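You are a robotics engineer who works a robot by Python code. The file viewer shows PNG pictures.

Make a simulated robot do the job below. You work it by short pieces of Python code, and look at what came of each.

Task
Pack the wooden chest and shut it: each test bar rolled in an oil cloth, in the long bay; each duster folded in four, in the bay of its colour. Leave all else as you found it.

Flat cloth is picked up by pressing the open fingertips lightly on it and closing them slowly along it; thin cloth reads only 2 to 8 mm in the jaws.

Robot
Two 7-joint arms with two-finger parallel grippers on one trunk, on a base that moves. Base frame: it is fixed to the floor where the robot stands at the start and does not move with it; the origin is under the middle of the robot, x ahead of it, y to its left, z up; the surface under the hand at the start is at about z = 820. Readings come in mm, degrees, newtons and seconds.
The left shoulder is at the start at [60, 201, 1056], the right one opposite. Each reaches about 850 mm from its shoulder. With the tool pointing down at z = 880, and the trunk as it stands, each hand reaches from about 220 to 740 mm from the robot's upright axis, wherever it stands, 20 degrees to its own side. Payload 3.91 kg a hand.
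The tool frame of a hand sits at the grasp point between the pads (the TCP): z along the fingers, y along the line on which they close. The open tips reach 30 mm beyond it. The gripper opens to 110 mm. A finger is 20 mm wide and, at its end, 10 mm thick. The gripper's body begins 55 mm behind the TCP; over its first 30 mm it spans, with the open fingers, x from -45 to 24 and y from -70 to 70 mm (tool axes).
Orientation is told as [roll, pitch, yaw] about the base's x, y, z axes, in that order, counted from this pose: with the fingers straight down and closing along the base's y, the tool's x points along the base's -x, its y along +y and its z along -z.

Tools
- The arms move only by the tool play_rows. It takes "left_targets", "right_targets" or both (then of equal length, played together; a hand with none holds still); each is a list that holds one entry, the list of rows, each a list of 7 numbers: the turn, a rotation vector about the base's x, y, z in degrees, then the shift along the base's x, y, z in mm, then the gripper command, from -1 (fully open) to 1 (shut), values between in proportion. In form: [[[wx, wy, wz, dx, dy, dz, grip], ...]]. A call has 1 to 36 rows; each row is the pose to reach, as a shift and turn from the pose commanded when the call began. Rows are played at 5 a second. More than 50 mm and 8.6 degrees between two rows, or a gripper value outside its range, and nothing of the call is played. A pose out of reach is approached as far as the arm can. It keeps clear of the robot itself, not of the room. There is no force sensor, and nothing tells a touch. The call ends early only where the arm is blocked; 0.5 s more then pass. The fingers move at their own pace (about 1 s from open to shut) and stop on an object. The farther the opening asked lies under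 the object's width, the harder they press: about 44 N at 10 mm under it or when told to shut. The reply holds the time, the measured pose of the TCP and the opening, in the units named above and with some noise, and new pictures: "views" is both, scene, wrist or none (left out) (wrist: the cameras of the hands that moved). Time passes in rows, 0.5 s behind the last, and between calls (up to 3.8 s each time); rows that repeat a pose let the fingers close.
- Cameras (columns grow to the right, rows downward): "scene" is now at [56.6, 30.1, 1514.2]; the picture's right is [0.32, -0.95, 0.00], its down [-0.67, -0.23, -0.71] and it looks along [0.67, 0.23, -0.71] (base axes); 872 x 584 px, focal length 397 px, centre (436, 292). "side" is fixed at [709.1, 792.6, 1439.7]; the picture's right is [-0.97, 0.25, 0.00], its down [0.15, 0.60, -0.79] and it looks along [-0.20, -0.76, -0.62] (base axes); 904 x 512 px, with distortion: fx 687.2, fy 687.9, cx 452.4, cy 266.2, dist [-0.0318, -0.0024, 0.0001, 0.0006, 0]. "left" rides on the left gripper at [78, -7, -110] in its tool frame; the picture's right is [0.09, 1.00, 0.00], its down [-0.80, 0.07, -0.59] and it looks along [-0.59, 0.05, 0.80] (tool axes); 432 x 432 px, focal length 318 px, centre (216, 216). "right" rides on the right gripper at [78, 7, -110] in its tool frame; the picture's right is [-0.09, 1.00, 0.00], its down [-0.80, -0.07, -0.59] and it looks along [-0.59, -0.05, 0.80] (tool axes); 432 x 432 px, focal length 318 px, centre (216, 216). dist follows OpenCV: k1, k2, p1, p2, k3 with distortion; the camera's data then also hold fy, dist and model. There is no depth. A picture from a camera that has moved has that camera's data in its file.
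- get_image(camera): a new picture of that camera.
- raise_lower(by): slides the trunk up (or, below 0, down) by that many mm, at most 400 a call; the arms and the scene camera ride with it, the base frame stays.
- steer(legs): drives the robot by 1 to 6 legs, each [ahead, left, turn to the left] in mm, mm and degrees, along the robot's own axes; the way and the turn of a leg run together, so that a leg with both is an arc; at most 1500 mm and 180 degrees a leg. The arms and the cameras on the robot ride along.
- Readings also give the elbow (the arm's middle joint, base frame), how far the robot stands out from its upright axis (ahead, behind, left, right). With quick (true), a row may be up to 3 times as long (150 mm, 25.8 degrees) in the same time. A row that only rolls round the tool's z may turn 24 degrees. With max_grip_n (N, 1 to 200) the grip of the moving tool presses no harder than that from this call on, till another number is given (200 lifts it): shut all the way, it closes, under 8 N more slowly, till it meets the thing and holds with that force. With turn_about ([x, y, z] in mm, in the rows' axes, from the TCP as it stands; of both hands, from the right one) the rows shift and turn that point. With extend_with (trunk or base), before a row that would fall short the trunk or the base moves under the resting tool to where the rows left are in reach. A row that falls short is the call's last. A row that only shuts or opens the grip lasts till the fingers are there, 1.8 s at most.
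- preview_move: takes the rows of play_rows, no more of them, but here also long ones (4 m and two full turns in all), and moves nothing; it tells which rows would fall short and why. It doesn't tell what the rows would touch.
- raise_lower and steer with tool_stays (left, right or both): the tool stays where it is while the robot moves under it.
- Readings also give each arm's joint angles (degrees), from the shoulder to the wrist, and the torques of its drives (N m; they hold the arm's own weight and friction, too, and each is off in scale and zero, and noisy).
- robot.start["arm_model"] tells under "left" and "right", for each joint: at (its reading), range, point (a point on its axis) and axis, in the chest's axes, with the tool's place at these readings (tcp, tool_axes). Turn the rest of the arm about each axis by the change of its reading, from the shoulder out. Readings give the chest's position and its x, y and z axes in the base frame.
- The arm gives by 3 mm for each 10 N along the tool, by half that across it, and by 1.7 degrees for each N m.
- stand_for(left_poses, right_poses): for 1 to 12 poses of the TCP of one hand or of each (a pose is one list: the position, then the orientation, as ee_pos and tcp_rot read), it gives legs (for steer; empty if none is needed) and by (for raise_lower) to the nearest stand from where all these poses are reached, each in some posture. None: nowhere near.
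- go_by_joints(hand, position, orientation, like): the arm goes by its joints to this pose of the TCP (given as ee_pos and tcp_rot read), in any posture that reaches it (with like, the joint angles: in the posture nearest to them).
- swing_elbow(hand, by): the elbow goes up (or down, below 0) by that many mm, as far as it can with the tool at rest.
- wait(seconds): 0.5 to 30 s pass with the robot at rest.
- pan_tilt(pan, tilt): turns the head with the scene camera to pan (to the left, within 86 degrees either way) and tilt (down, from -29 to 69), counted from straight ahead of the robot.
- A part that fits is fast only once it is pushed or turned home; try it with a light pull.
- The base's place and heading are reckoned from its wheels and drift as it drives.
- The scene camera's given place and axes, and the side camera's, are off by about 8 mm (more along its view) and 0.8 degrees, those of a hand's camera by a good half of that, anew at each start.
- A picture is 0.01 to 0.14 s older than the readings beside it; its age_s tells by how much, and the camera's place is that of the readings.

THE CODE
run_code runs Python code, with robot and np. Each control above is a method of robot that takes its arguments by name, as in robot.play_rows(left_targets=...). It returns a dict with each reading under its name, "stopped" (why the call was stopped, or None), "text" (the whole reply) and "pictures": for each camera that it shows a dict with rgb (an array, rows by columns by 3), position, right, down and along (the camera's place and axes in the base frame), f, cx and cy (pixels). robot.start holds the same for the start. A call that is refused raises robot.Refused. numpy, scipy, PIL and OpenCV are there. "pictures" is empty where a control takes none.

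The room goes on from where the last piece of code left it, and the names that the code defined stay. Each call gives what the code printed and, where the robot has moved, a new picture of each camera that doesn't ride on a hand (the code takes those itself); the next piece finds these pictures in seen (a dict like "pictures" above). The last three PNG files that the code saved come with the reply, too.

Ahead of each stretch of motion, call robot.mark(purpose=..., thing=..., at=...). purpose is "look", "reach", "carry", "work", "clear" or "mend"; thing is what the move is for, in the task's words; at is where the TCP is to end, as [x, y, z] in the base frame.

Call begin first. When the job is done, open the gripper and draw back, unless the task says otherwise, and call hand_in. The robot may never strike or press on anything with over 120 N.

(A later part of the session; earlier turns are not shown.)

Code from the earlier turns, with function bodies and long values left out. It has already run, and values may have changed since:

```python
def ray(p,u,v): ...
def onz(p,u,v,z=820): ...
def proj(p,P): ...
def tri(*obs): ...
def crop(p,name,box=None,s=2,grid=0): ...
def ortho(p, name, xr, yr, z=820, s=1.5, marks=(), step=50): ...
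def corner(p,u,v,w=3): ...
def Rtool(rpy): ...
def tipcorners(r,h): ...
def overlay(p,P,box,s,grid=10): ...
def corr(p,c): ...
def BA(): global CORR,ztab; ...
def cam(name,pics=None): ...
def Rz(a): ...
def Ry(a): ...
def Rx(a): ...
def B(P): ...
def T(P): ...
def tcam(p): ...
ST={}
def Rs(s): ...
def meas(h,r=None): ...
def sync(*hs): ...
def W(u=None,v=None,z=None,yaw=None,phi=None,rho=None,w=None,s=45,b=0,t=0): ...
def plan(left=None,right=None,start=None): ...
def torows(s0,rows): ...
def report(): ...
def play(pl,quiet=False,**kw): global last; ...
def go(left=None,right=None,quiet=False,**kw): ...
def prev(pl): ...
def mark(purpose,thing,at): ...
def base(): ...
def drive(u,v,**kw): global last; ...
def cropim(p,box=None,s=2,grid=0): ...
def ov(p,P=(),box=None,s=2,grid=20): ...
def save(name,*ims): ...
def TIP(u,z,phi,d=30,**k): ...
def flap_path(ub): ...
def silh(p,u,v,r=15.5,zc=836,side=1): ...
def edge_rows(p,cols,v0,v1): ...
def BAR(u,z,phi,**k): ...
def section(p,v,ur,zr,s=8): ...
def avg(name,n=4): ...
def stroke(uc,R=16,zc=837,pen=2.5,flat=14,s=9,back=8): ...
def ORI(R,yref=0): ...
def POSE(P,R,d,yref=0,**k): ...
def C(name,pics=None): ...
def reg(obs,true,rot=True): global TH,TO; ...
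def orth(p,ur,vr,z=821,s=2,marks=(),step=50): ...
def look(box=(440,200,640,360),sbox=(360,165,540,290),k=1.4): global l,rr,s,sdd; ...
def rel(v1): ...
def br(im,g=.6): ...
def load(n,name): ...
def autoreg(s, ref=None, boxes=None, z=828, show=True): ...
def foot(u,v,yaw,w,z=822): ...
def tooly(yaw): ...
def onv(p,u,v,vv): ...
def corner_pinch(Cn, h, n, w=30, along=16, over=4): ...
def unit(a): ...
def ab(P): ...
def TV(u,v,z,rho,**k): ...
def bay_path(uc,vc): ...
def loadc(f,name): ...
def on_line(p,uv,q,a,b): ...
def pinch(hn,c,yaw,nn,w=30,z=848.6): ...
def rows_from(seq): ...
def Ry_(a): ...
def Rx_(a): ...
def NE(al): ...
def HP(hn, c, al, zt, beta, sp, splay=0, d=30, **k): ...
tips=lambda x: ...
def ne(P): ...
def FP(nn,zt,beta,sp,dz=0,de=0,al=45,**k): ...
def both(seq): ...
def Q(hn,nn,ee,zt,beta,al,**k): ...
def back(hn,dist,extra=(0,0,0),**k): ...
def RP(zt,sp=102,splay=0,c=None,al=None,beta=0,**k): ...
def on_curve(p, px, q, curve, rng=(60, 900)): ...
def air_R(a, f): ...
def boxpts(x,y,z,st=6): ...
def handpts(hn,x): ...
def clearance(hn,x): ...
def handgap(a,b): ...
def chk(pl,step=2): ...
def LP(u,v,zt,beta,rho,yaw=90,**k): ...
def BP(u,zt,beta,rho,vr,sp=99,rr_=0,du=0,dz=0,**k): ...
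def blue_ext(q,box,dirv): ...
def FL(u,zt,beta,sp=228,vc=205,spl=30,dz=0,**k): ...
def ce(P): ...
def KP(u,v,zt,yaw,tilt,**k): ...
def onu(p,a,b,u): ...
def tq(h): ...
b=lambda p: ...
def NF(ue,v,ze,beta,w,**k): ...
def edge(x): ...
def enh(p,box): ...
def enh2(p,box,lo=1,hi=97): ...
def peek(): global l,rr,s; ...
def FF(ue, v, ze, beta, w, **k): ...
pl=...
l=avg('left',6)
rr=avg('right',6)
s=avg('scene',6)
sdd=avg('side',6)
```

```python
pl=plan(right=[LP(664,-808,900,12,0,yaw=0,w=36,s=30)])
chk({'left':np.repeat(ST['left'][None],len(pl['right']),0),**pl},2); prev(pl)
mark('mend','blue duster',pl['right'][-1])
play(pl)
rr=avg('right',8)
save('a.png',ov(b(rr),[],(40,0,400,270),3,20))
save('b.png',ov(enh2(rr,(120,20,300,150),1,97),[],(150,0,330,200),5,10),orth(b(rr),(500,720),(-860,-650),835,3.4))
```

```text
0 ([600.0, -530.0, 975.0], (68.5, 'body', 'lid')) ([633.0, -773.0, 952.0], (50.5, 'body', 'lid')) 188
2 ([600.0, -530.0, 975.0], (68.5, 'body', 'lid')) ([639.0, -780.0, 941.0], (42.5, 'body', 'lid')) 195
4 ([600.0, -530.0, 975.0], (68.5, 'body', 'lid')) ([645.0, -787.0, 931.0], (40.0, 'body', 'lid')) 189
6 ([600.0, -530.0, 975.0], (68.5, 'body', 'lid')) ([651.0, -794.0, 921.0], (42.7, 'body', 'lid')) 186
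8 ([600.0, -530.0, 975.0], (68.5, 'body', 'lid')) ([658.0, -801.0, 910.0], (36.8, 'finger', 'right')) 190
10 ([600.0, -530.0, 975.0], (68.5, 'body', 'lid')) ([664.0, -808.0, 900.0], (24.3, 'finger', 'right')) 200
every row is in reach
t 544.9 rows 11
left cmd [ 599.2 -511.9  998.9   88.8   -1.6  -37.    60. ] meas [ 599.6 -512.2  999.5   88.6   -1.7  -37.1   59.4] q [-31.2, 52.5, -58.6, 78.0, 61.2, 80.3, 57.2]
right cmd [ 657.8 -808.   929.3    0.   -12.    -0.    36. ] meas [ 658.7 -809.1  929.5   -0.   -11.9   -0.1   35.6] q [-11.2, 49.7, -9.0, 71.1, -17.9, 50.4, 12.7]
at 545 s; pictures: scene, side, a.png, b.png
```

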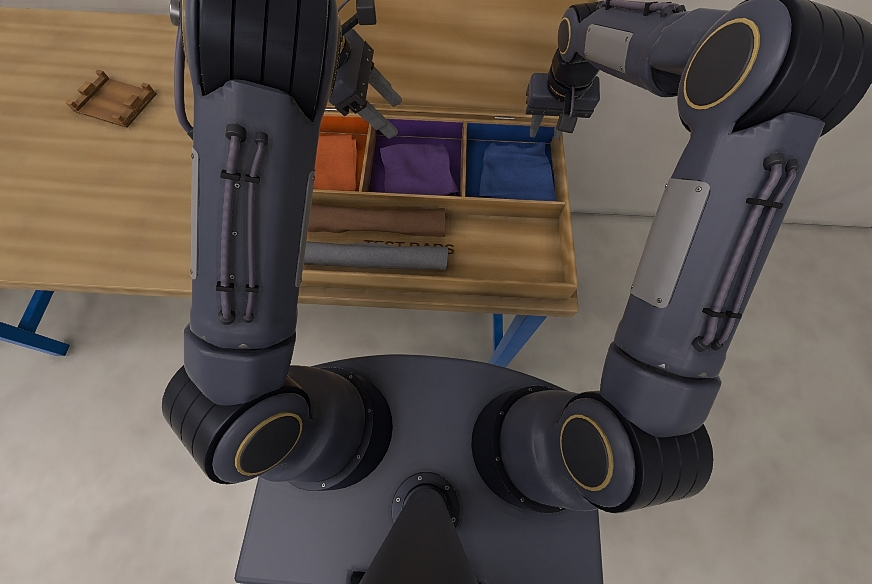

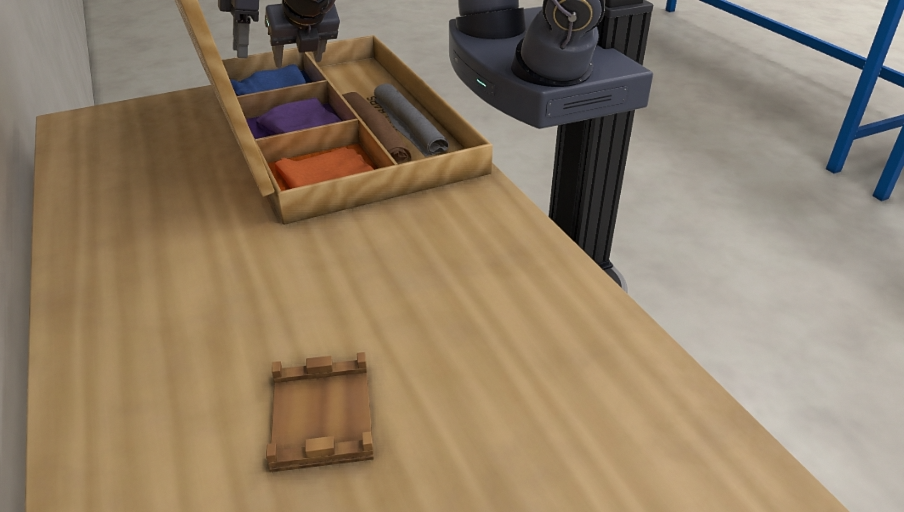

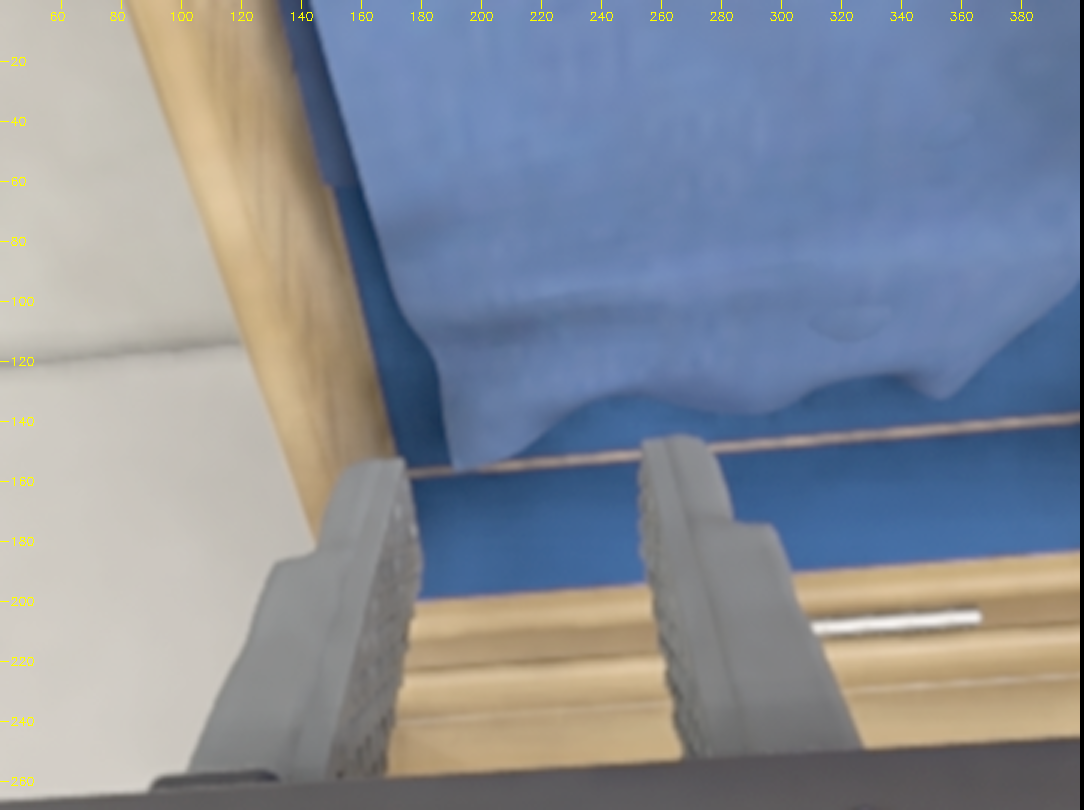

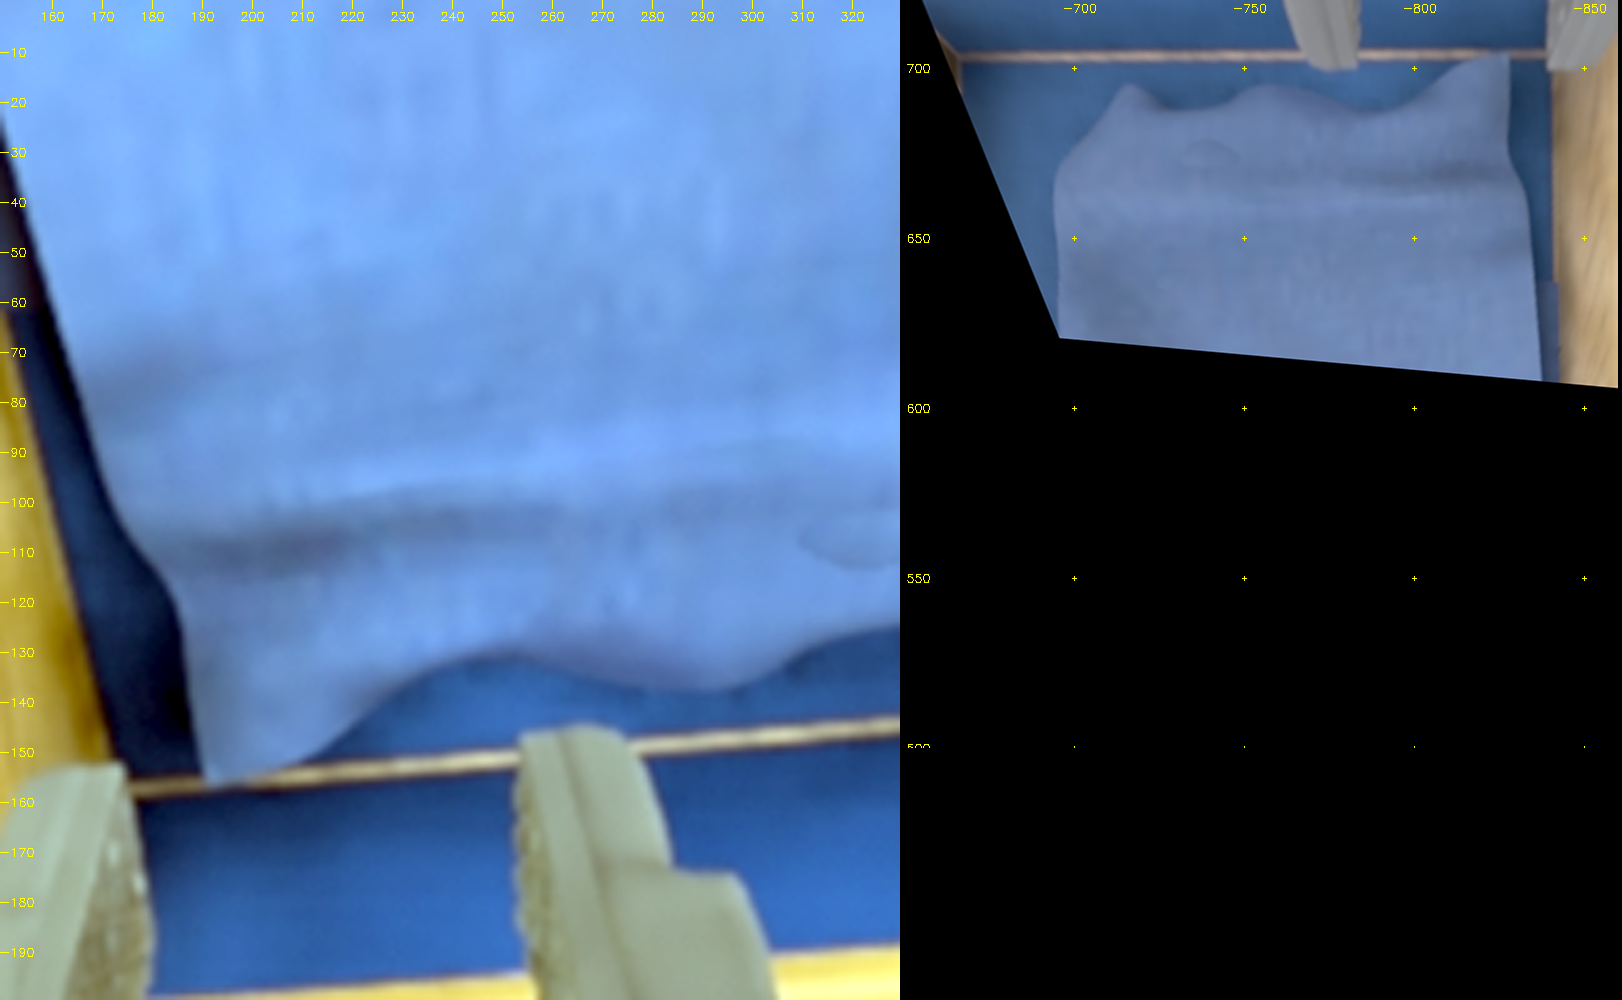

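```python
r0=rr
pl=plan(right=[LP(612,-797,862,2,0,yaw=0,w=38,s=26,b=.7),LP(606,-797,833.8,0,0,yaw=0,s=12),LP(590,-797,833.8,0,0,yaw=0,s=6)])
chk({'left':np.repeat(ST['left'][None],len(pl['right']),0),**pl},2)
mark('work','blue duster',pl['right'][-1])
play(pl); print(tips(meas('right')),tq('right'))
rr=avg('right',8); s=avg('scene',6)
save('a.png',ov(b(rr),[],(40,0,432,270),2.6,20))
save('b.png',orth(b(rr),(540,720),(-860,-650),835,3.4),ov(b(s),[],(460,110,590,220),6,10))
```

```text
0 ([600.0, -530.0, 975.0], (68.5, 'body', 'lid')) ([643.0, -804.0, 885.0], (15.2, 'finger', 'right')) 196
2 ([600.0, -530.0, 975.0], (68.5, 'body', 'lid')) ([611.0, -797.0, 856.0], (14.0, 'finger', 'right')) 189
4 ([600.0, -530.0, 975.0], (68.5, 'body', 'lid')) ([606.0, -797.0, 834.0], (13.0, 'finger', 'right')) 191
6 ([600.0, -530.0, 975.0], (68.5, 'body', 'lid')) ([595.0, -797.0, 834.0], (13.0, 'finger', 'right')) 191
7 ([600.0, -530.0, 975.0], (68.5, 'body', 'lid')) ([590.0, -797.0, 834.0], (13.0, 'finger', 'right')) 191
t 547.0 rows 8
left cmd [ 599.2 -511.9  998.9   88.8   -1.6  -37.    60. ] meas [ 599.7 -512.1  999.6   88.6   -1.7  -37.1   59.4] q [-31.2, 52.5, -58.6, 78.0, 61.2, 80.3, 57.2]
right cmd [ 590.  -797.   863.8    0.     0.    -0.    38. ] meas [ 590.1 -797.4  862.9   -0.    -0.2   -0.3   37.6] q [-11.0, 52.4, -9.3, 79.8, -16.7, 51.0, 14.6]
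[ 590.2 -797.6  832.9] [ -6.  -15.6   1.6  -4.8   0.    0.2  -0. ]
at 547 s; pictures: scene, side, a.png, b.png
```

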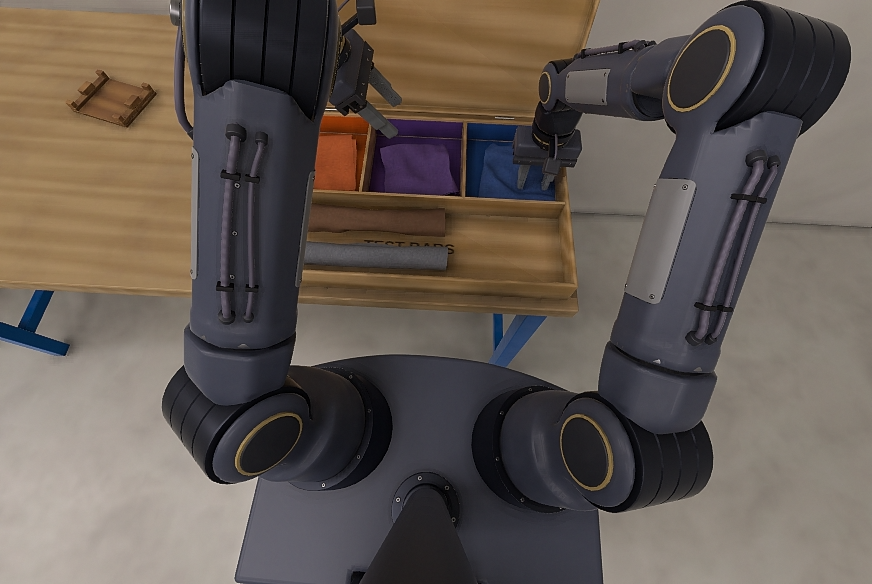

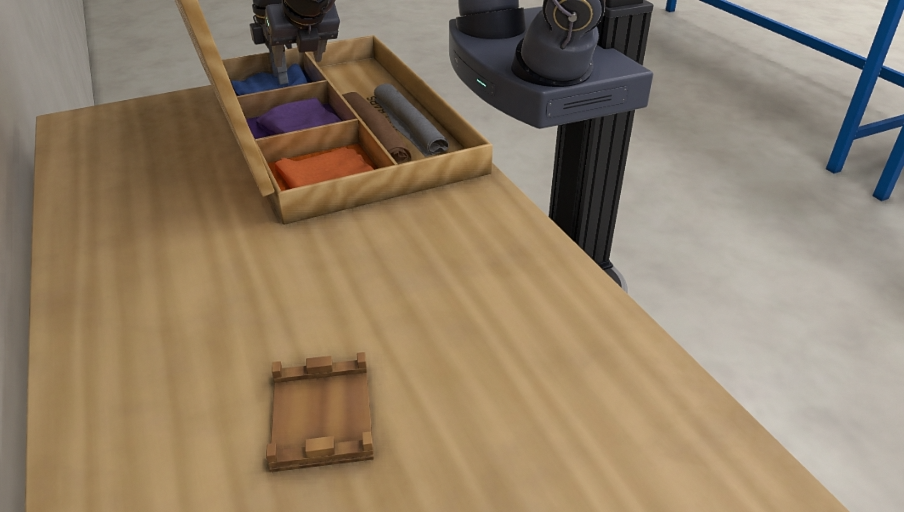

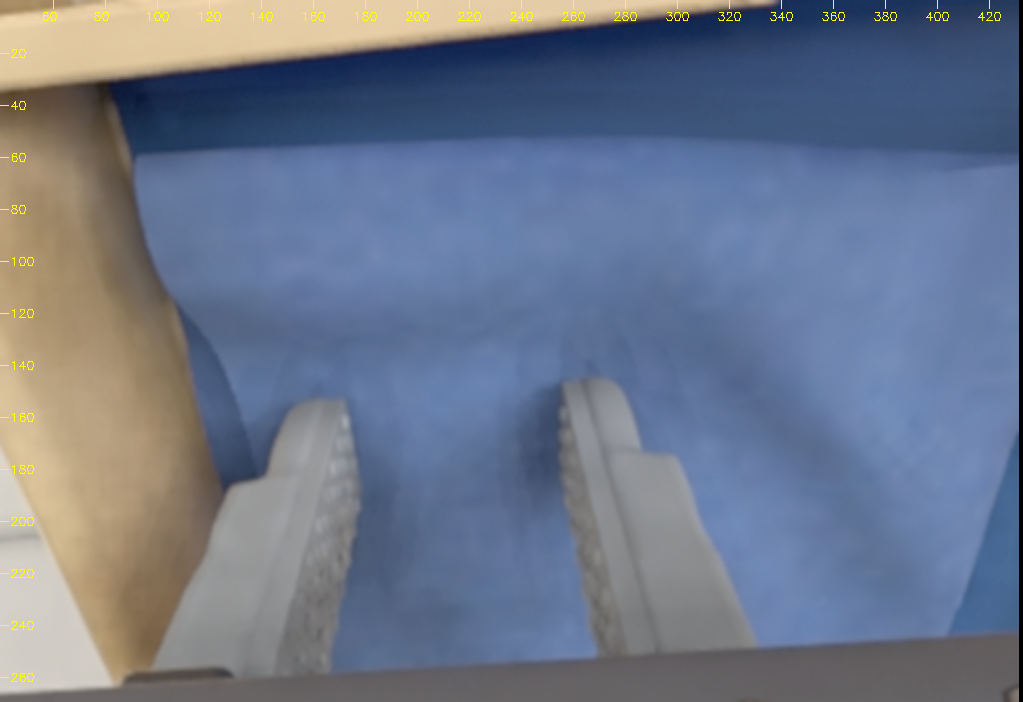

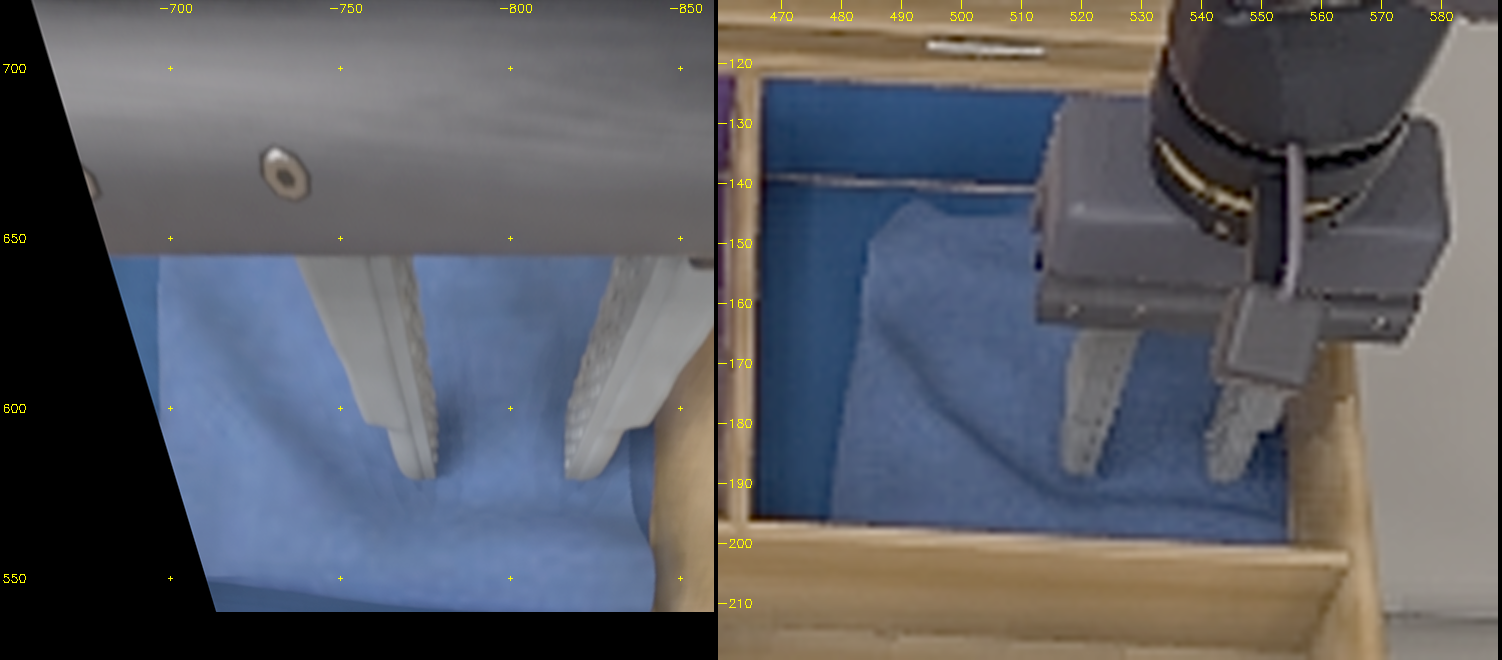

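```python
r1,s1=rr,s
pl=plan(right=[LP(590,-797,831.6,0,0,yaw=0,t=1),LP(574,-797,831.6,0,0,yaw=0,s=6)])
mark('work','blue duster',pl['right'][-1])
play(pl); print(tips(meas('right')),tq('right'))
rr=avg('right',8); s=avg('scene',8)
save('a.png',orth(b(r1),(500,660),(-860,-680),838,4,step=20),orth(b(rr),(500,660),(-860,-680),838,4,step=20))
save('b.png',ov(b(s1),[],(470,125,570,205),7,10),ov(b(s),[],(470,125,570,205),7,10))
```

```text
t 548.2 rows 4
left cmd [ 599.2 -511.9  998.9   88.8   -1.6  -37.    60. ] meas [ 599.5 -512.2  999.6   88.6   -1.7  -37.1   59.4] q [-31.2, 52.6, -58.6, 78.0, 61.2, 80.3, 57.2]
right cmd [ 574.  -797.   861.6    0.     0.    -0.    38. ] meas [ 573.6 -795.9  862.4   -0.    -0.2   -0.3   37.6] q [-11.7, 50.7, -9.8, 84.2, -17.1, 48.5, 15.6]
[ 573.7 -796.1  832.4] [ -6.1 -15.6   1.4  -4.1   0.    0.1   0. ]
at 548 s; pictures: scene, side, a.png, b.png
```

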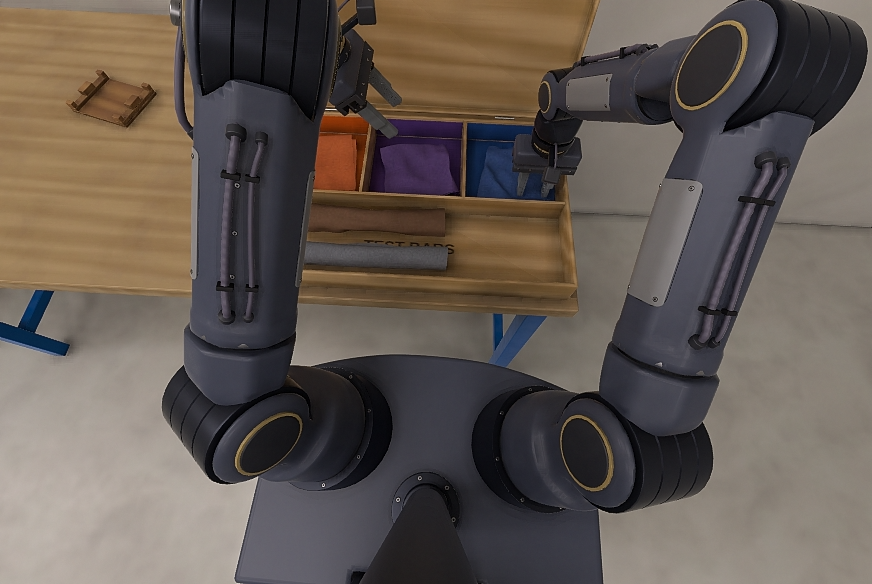

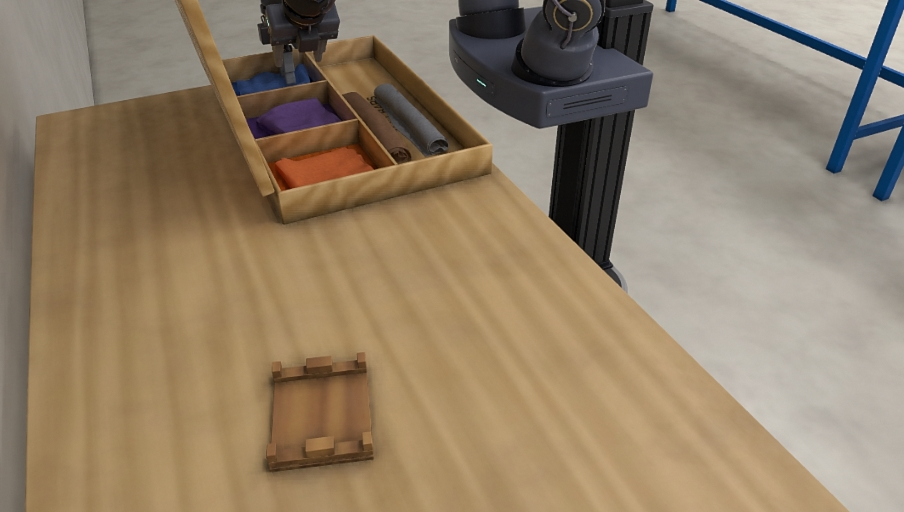

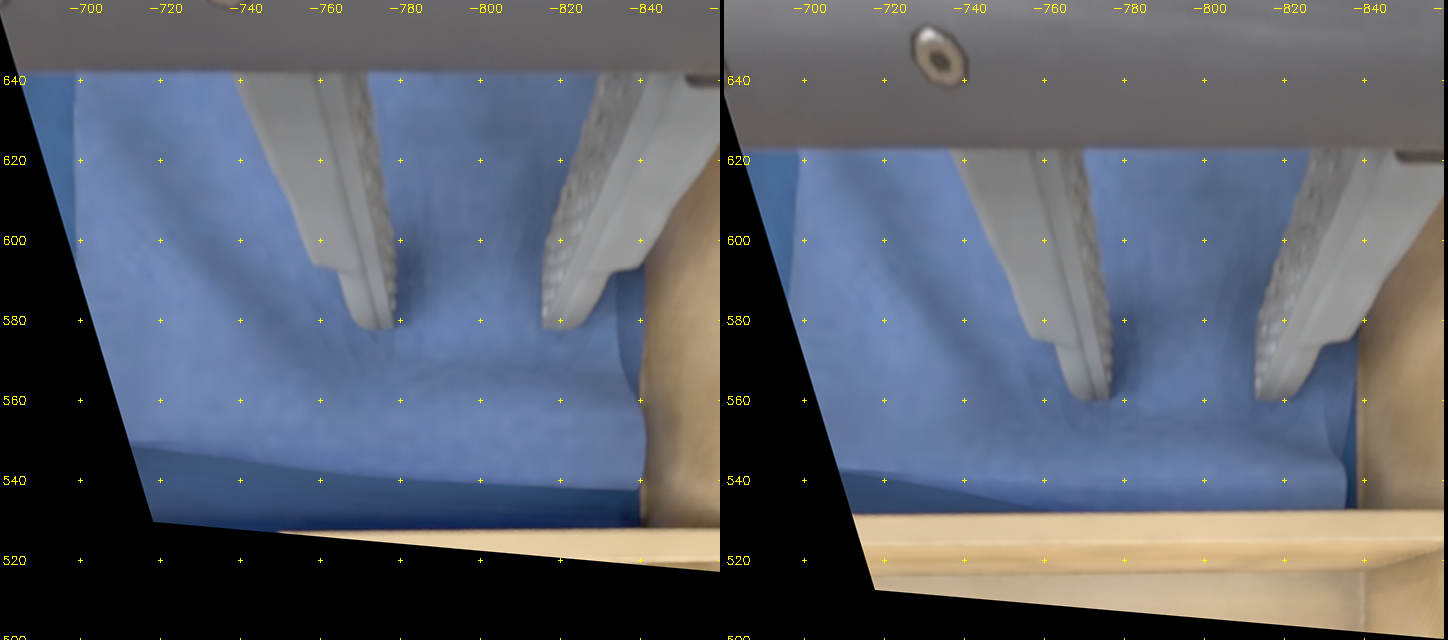

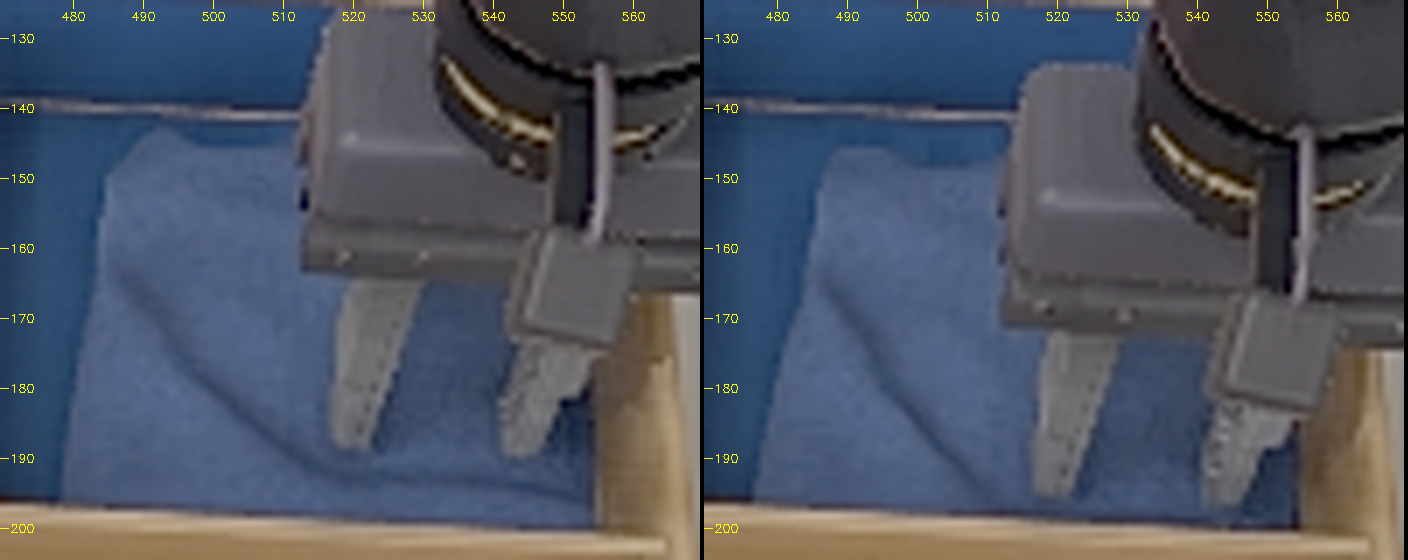

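```python
pl=plan(right=[LP(592,-786,831.4,0,0,yaw=0,s=7),LP(594,-786,856,2,0,yaw=0,s=14,b=.7),LP(655,-790,880,12,0,yaw=0,w=38,s=30)])
chk({'left':np.repeat(ST['left'][None],len(pl['right']),0),**pl},2)
mark('mend','blue duster',pl['right'][-1])
play(pl)
rr=avg('right',8); s=avg('scene',8)
save('a.png',orth(b(rr),(580,720),(-860,-660),835,4.5,step=20),ov(b(s),[],(460,110,580,210),6,10))
```

```text
0 ([600.0, -530.0, 975.0], (68.5, 'body', 'lid')) ([578.0, -794.0, 832.0], (15.8, 'finger', 'right')) 188
2 ([600.0, -530.0, 975.0], (68.5, 'body', 'lid')) ([588.0, -789.0, 831.0], (21.2, 'finger', 'right')) 183
4 ([600.0, -530.0, 975.0], (68.5, 'body', 'lid')) ([593.0, -786.0, 845.0], (24.0, 'finger', 'right')) 179
6 ([600.0, -530.0, 975.0], (68.5, 'body', 'lid')) ([627.0, -788.0, 869.0], (27.5, 'finger', 'right')) 180
7 ([600.0, -530.0, 975.0], (68.5, 'body', 'lid')) ([655.0, -790.0, 880.0], (26.1, 'finger', 'right')) 182
t 550.2 rows 8
left cmd [ 599.2 -511.9  998.9   88.8   -1.6  -37.    60. ] meas [ 599.5 -512.2  999.5   88.6   -1.7  -37.1   59.4] q [-31.2, 52.5, -58.6, 78.0, 61.2, 80.3, 57.2]
right cmd [ 648.8 -790.   909.3    0.   -12.    -0.    38. ] meas [ 649.2 -789.5  910.7   -0.   -12.1   -0.1   37.6] q [-13.0, 51.1, -9.9, 74.0, -18.2, 46.7, 15.4]
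at 550 s; pictures: scene, side, a.png
```

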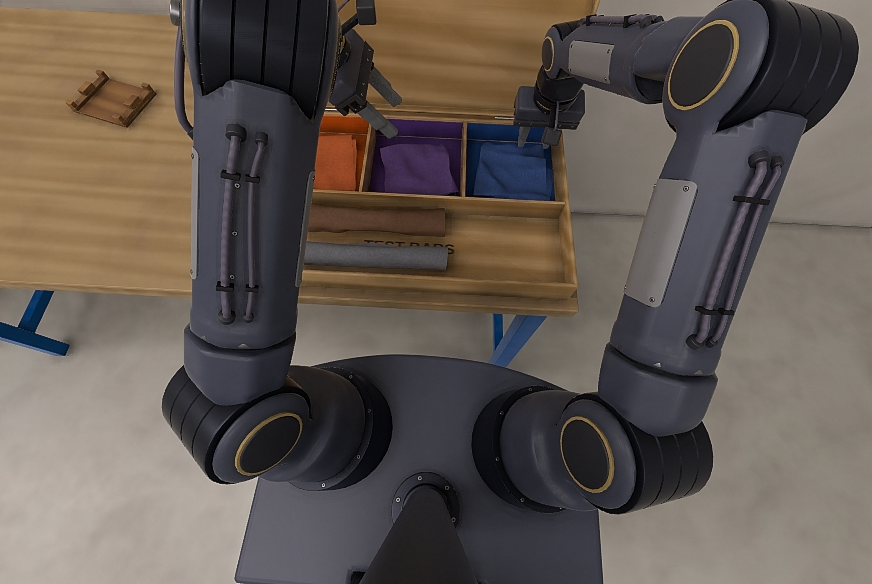

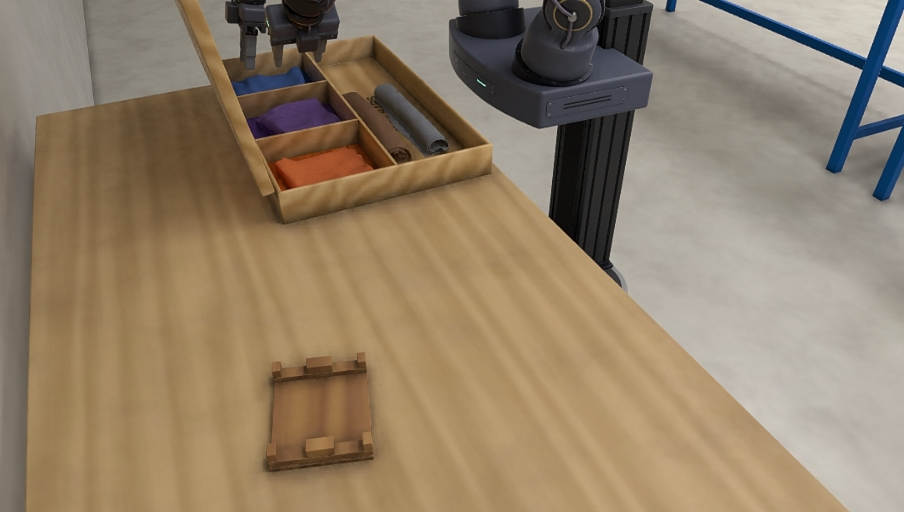

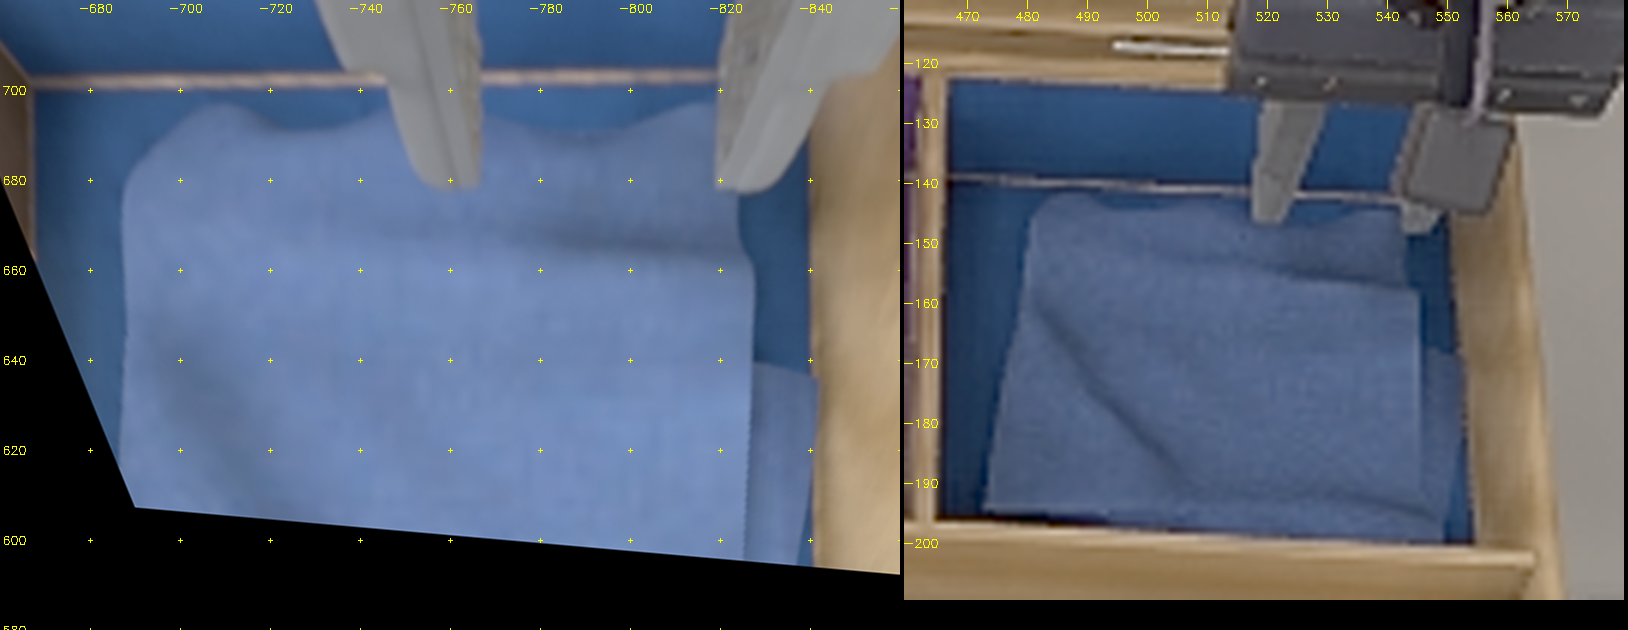

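```python
s1=s
pl=plan(right=[LP(687,-786,848,12,0,yaw=0,w=38,s=18,b=.6),LP(688,-786,830.2,12,0,yaw=0,t=2),LP(664,-786,830.6,12,0,yaw=0,s=7)])
chk({'left':np.repeat(ST['left'][None],len(pl['right']),0),**pl},1)
mark('work','blue duster',pl['right'][-1])
play(pl); print(tips(meas('right')),tq('right'))
rr=avg('right',8); s=avg('scene',8); sdd=avg('side',6)
save('a.png',ov(b(rr),[],(40,0,432,270),2,20),ov(b(s),[],(460,110,580,210),6,10))
save('b.png',ov(b(sdd),[],(220,40,330,110),7,10))
```

```text
0 ([600.0, -530.0, 975.0], (68.5, 'body', 'lid')) ([666.0, -789.0, 869.0], (24.7, 'finger', 'back')) 181
1 ([600.0, -530.0, 975.0], (68.5, 'body', 'lid')) ([678.0, -787.0, 857.0], (13.3, 'finger', 'back')) 179
2 ([600.0, -530.0, 975.0], (68.5, 'body', 'lid')) ([686.0, -786.0, 847.0], (5.0, 'finger', 'back')) 180
3 ([600.0, -530.0, 975.0], (68.5, 'body', 'lid')) ([688.0, -786.0, 838.0], (3.7, 'finger', 'back')) 181
4 ([600.0, -530.0, 975.0], (68.5, 'body', 'lid')) ([688.0, -786.0, 830.0], (3.2, 'finger', 'back')) 182
5 ([600.0, -530.0, 975.0], (68.5, 'body', 'lid')) ([682.0, -786.0, 830.0], (9.2, 'finger', 'back')) 182
6 ([600.0, -530.0, 975.0], (68.5, 'body', 'lid')) ([676.0, -786.0, 830.0], (15.2, 'finger', 'back')) 182
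7 ([600.0, -530.0, 975.0], (68.5, 'body', 'lid')) ([670.0, -786.0, 830.0], (21.2, 'finger', 'back')) 181
8 ([600.0, -530.0, 975.0], (68.5, 'body', 'lid')) ([664.0, -786.0, 831.0], (24.0, 'finger', 'right')) 181
t 552.3 rows 9
left cmd [ 599.2 -511.9  998.9   88.8   -1.6  -37.    60. ] meas [ 599.5 -512.   999.6   88.6   -1.7  -37.1   59.4] q [-31.2, 52.5, -58.6, 78.0, 61.2, 80.3, 57.2]
right cmd [ 657.8 -786.   859.9    0.   -12.    -0.    38. ] meas [ 657.4 -787.   861.9   -0.   -12.1   -0.2   37.6] q [-11.7, 57.1, -10.3, 72.4, -18.2, 41.9, 15.8]
[ 663.7 -787.1  832.6] [ -6.4 -15.6   1.2  -4.4  -0.    0.    0. ]
at 552 s; pictures: scene, side, a.png, b.png
```

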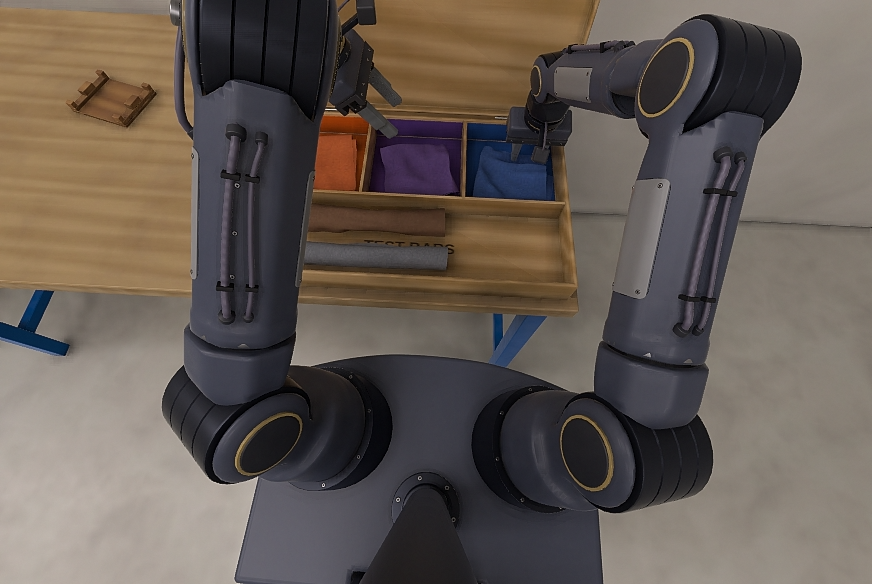

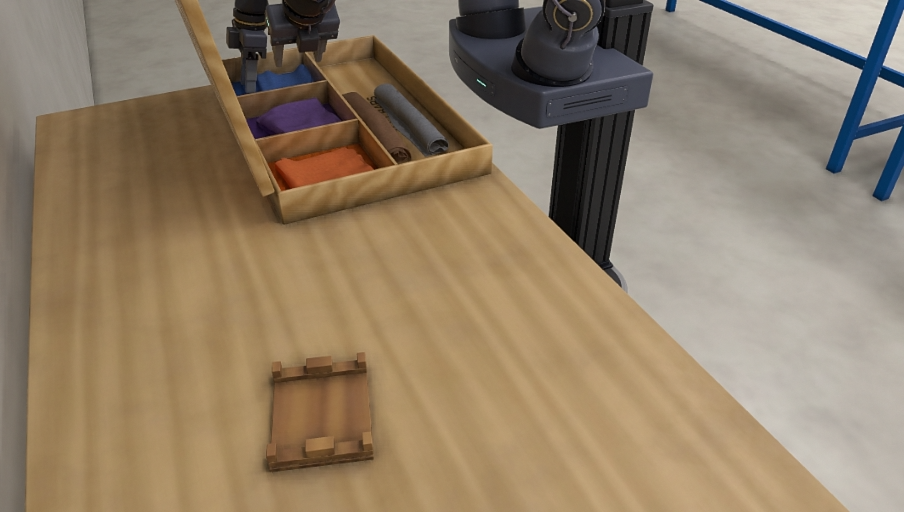

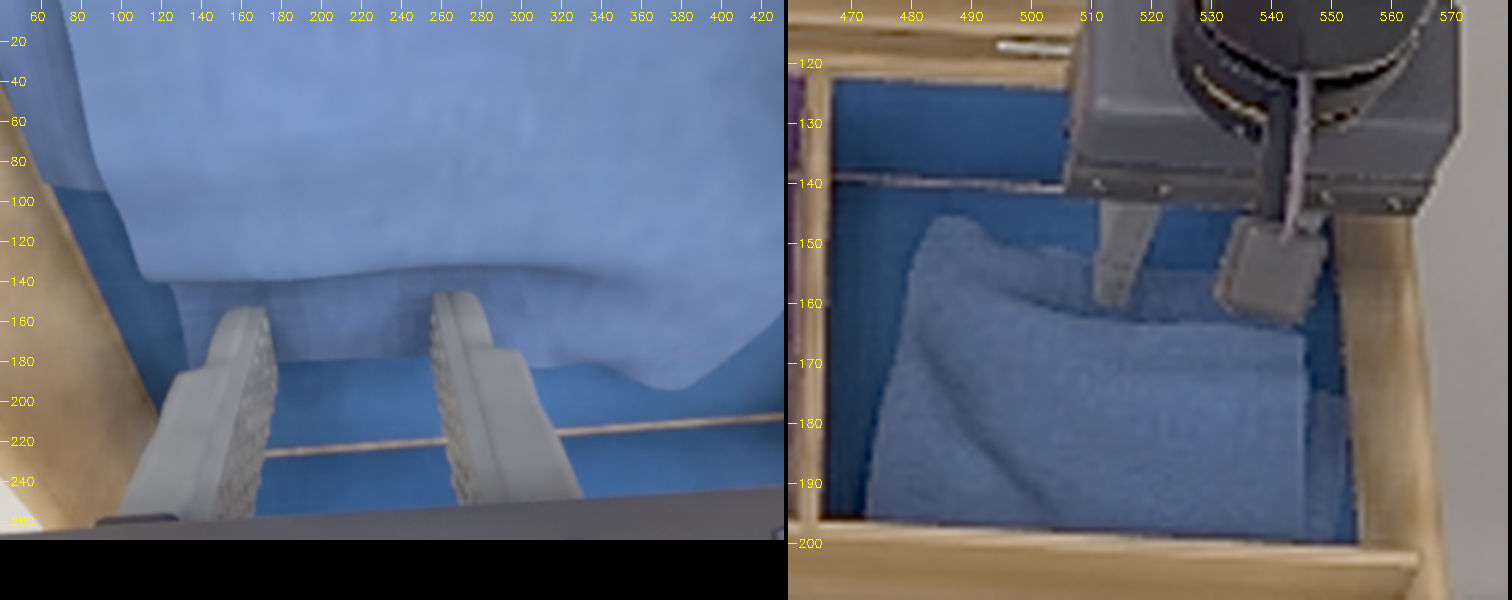

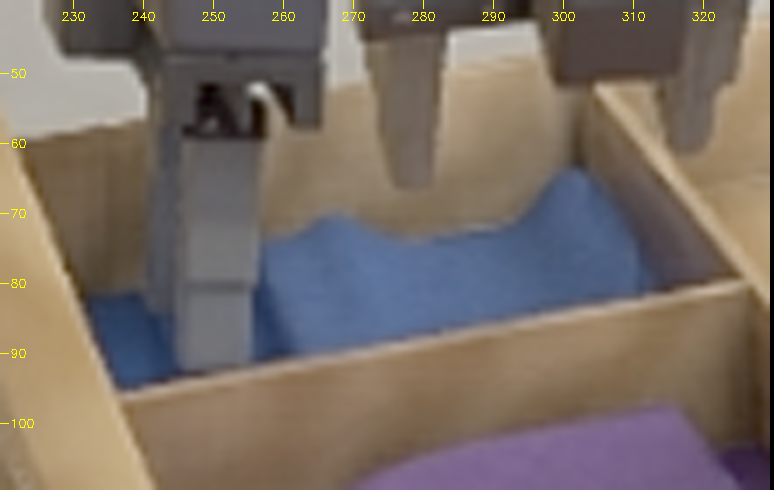

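```python
pl=plan(right=[LP(664,-786,850,12,0,yaw=2,w=38,s=14,b=.7),LP(612,-772,860,3,0,yaw=45,w=34,s=26,b=.8),LP(592,-768,846,0,0,yaw=60,w=32,s=16,b=.6),LP(592,-768,831.4,0,0,yaw=60,t=2),LP(606,-752,831.4,0,0,yaw=60,s=7),LP(606,-756,852,0,0,yaw=60,s=14,b=.7),LP(604,-806,874,0,0,yaw=62,w=32,s=24)])
chk({'left':np.repeat(ST['left'][None],len(pl['right']),0),**pl},2)
mark('mend','blue duster',pl['right'][-1])
play(pl)
rr=avg('right',8); s=avg('scene',8)
save('a.png',orth(b(rr),(520,720),(-860,-660),833,4,step=20),ov(b(s),[],(460,110,580,210),6,10))
save('b.png',ov(b(rr),[],(40,0,432,270),2.6,20))
```

```text
0 ([600.0, -530.0, 975.0], (68.5, 'body', 'lid')) ([664.0, -786.0, 844.0], (23.7, 'finger', 'right')) 179
2 ([600.0, -530.0, 975.0], (68.5, 'body', 'lid')) ([649.0, -782.0, 853.0], (26.9, 'finger', 'right')) 171
4 ([600.0, -530.0, 975.0], (68.5, 'body', 'lid')) ([631.0, -777.0, 856.0], (33.9, 'finger', 'right')) 168
6 ([600.0, -530.0, 975.0], (68.5, 'body', 'lid')) ([612.0, -772.0, 858.0], (42.7, 'finger', 'right')) 168
8 ([600.0, -530.0, 975.0], (68.5, 'body', 'lid')) ([593.0, -768.0, 846.0], (39.9, 'finger', 'div')) 175
10 ([600.0, -530.0, 975.0], (68.5, 'body', 'lid')) ([592.0, -768.0, 831.0], (38.8, 'finger', 'div')) 177
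12 ([600.0, -530.0, 975.0], (68.5, 'body', 'lid')) ([599.0, -760.0, 831.0], (41.5, 'body', 'div')) 169
14 ([600.0, -530.0, 975.0], (68.5, 'body', 'lid')) ([606.0, -752.0, 831.0], (40.0, 'body', 'lid')) 161
16 ([600.0, -530.0, 975.0], (68.5, 'body', 'lid')) ([606.0, -765.0, 856.0], (44.1, 'body', 'lid')) 171
18 ([600.0, -530.0, 975.0], (68.5, 'body', 'lid')) ([604.0, -806.0, 874.0], (18.0, 'finger', 'right')) 214
t 556.6 rows 19
left cmd [ 599.2 -511.9  998.9   88.8   -1.6  -37.    60. ] meas [ 599.6 -512.2  999.6   88.6   -1.7  -37.1   59.4] q [-31.2, 52.5, -58.6, 78.0, 61.2, 80.3, 57.2]
right cmd [ 604. -806.  904.   62.    0.   -0.   32.] meas [ 603.7 -806.   903.5   62.    -0.2   -0.2   32.4] q [-2.9, 49.8, 4.8, 75.2, -27.7, 60.1, -42.4]
at 557 s; pictures: scene, side, a.png, b.png
```

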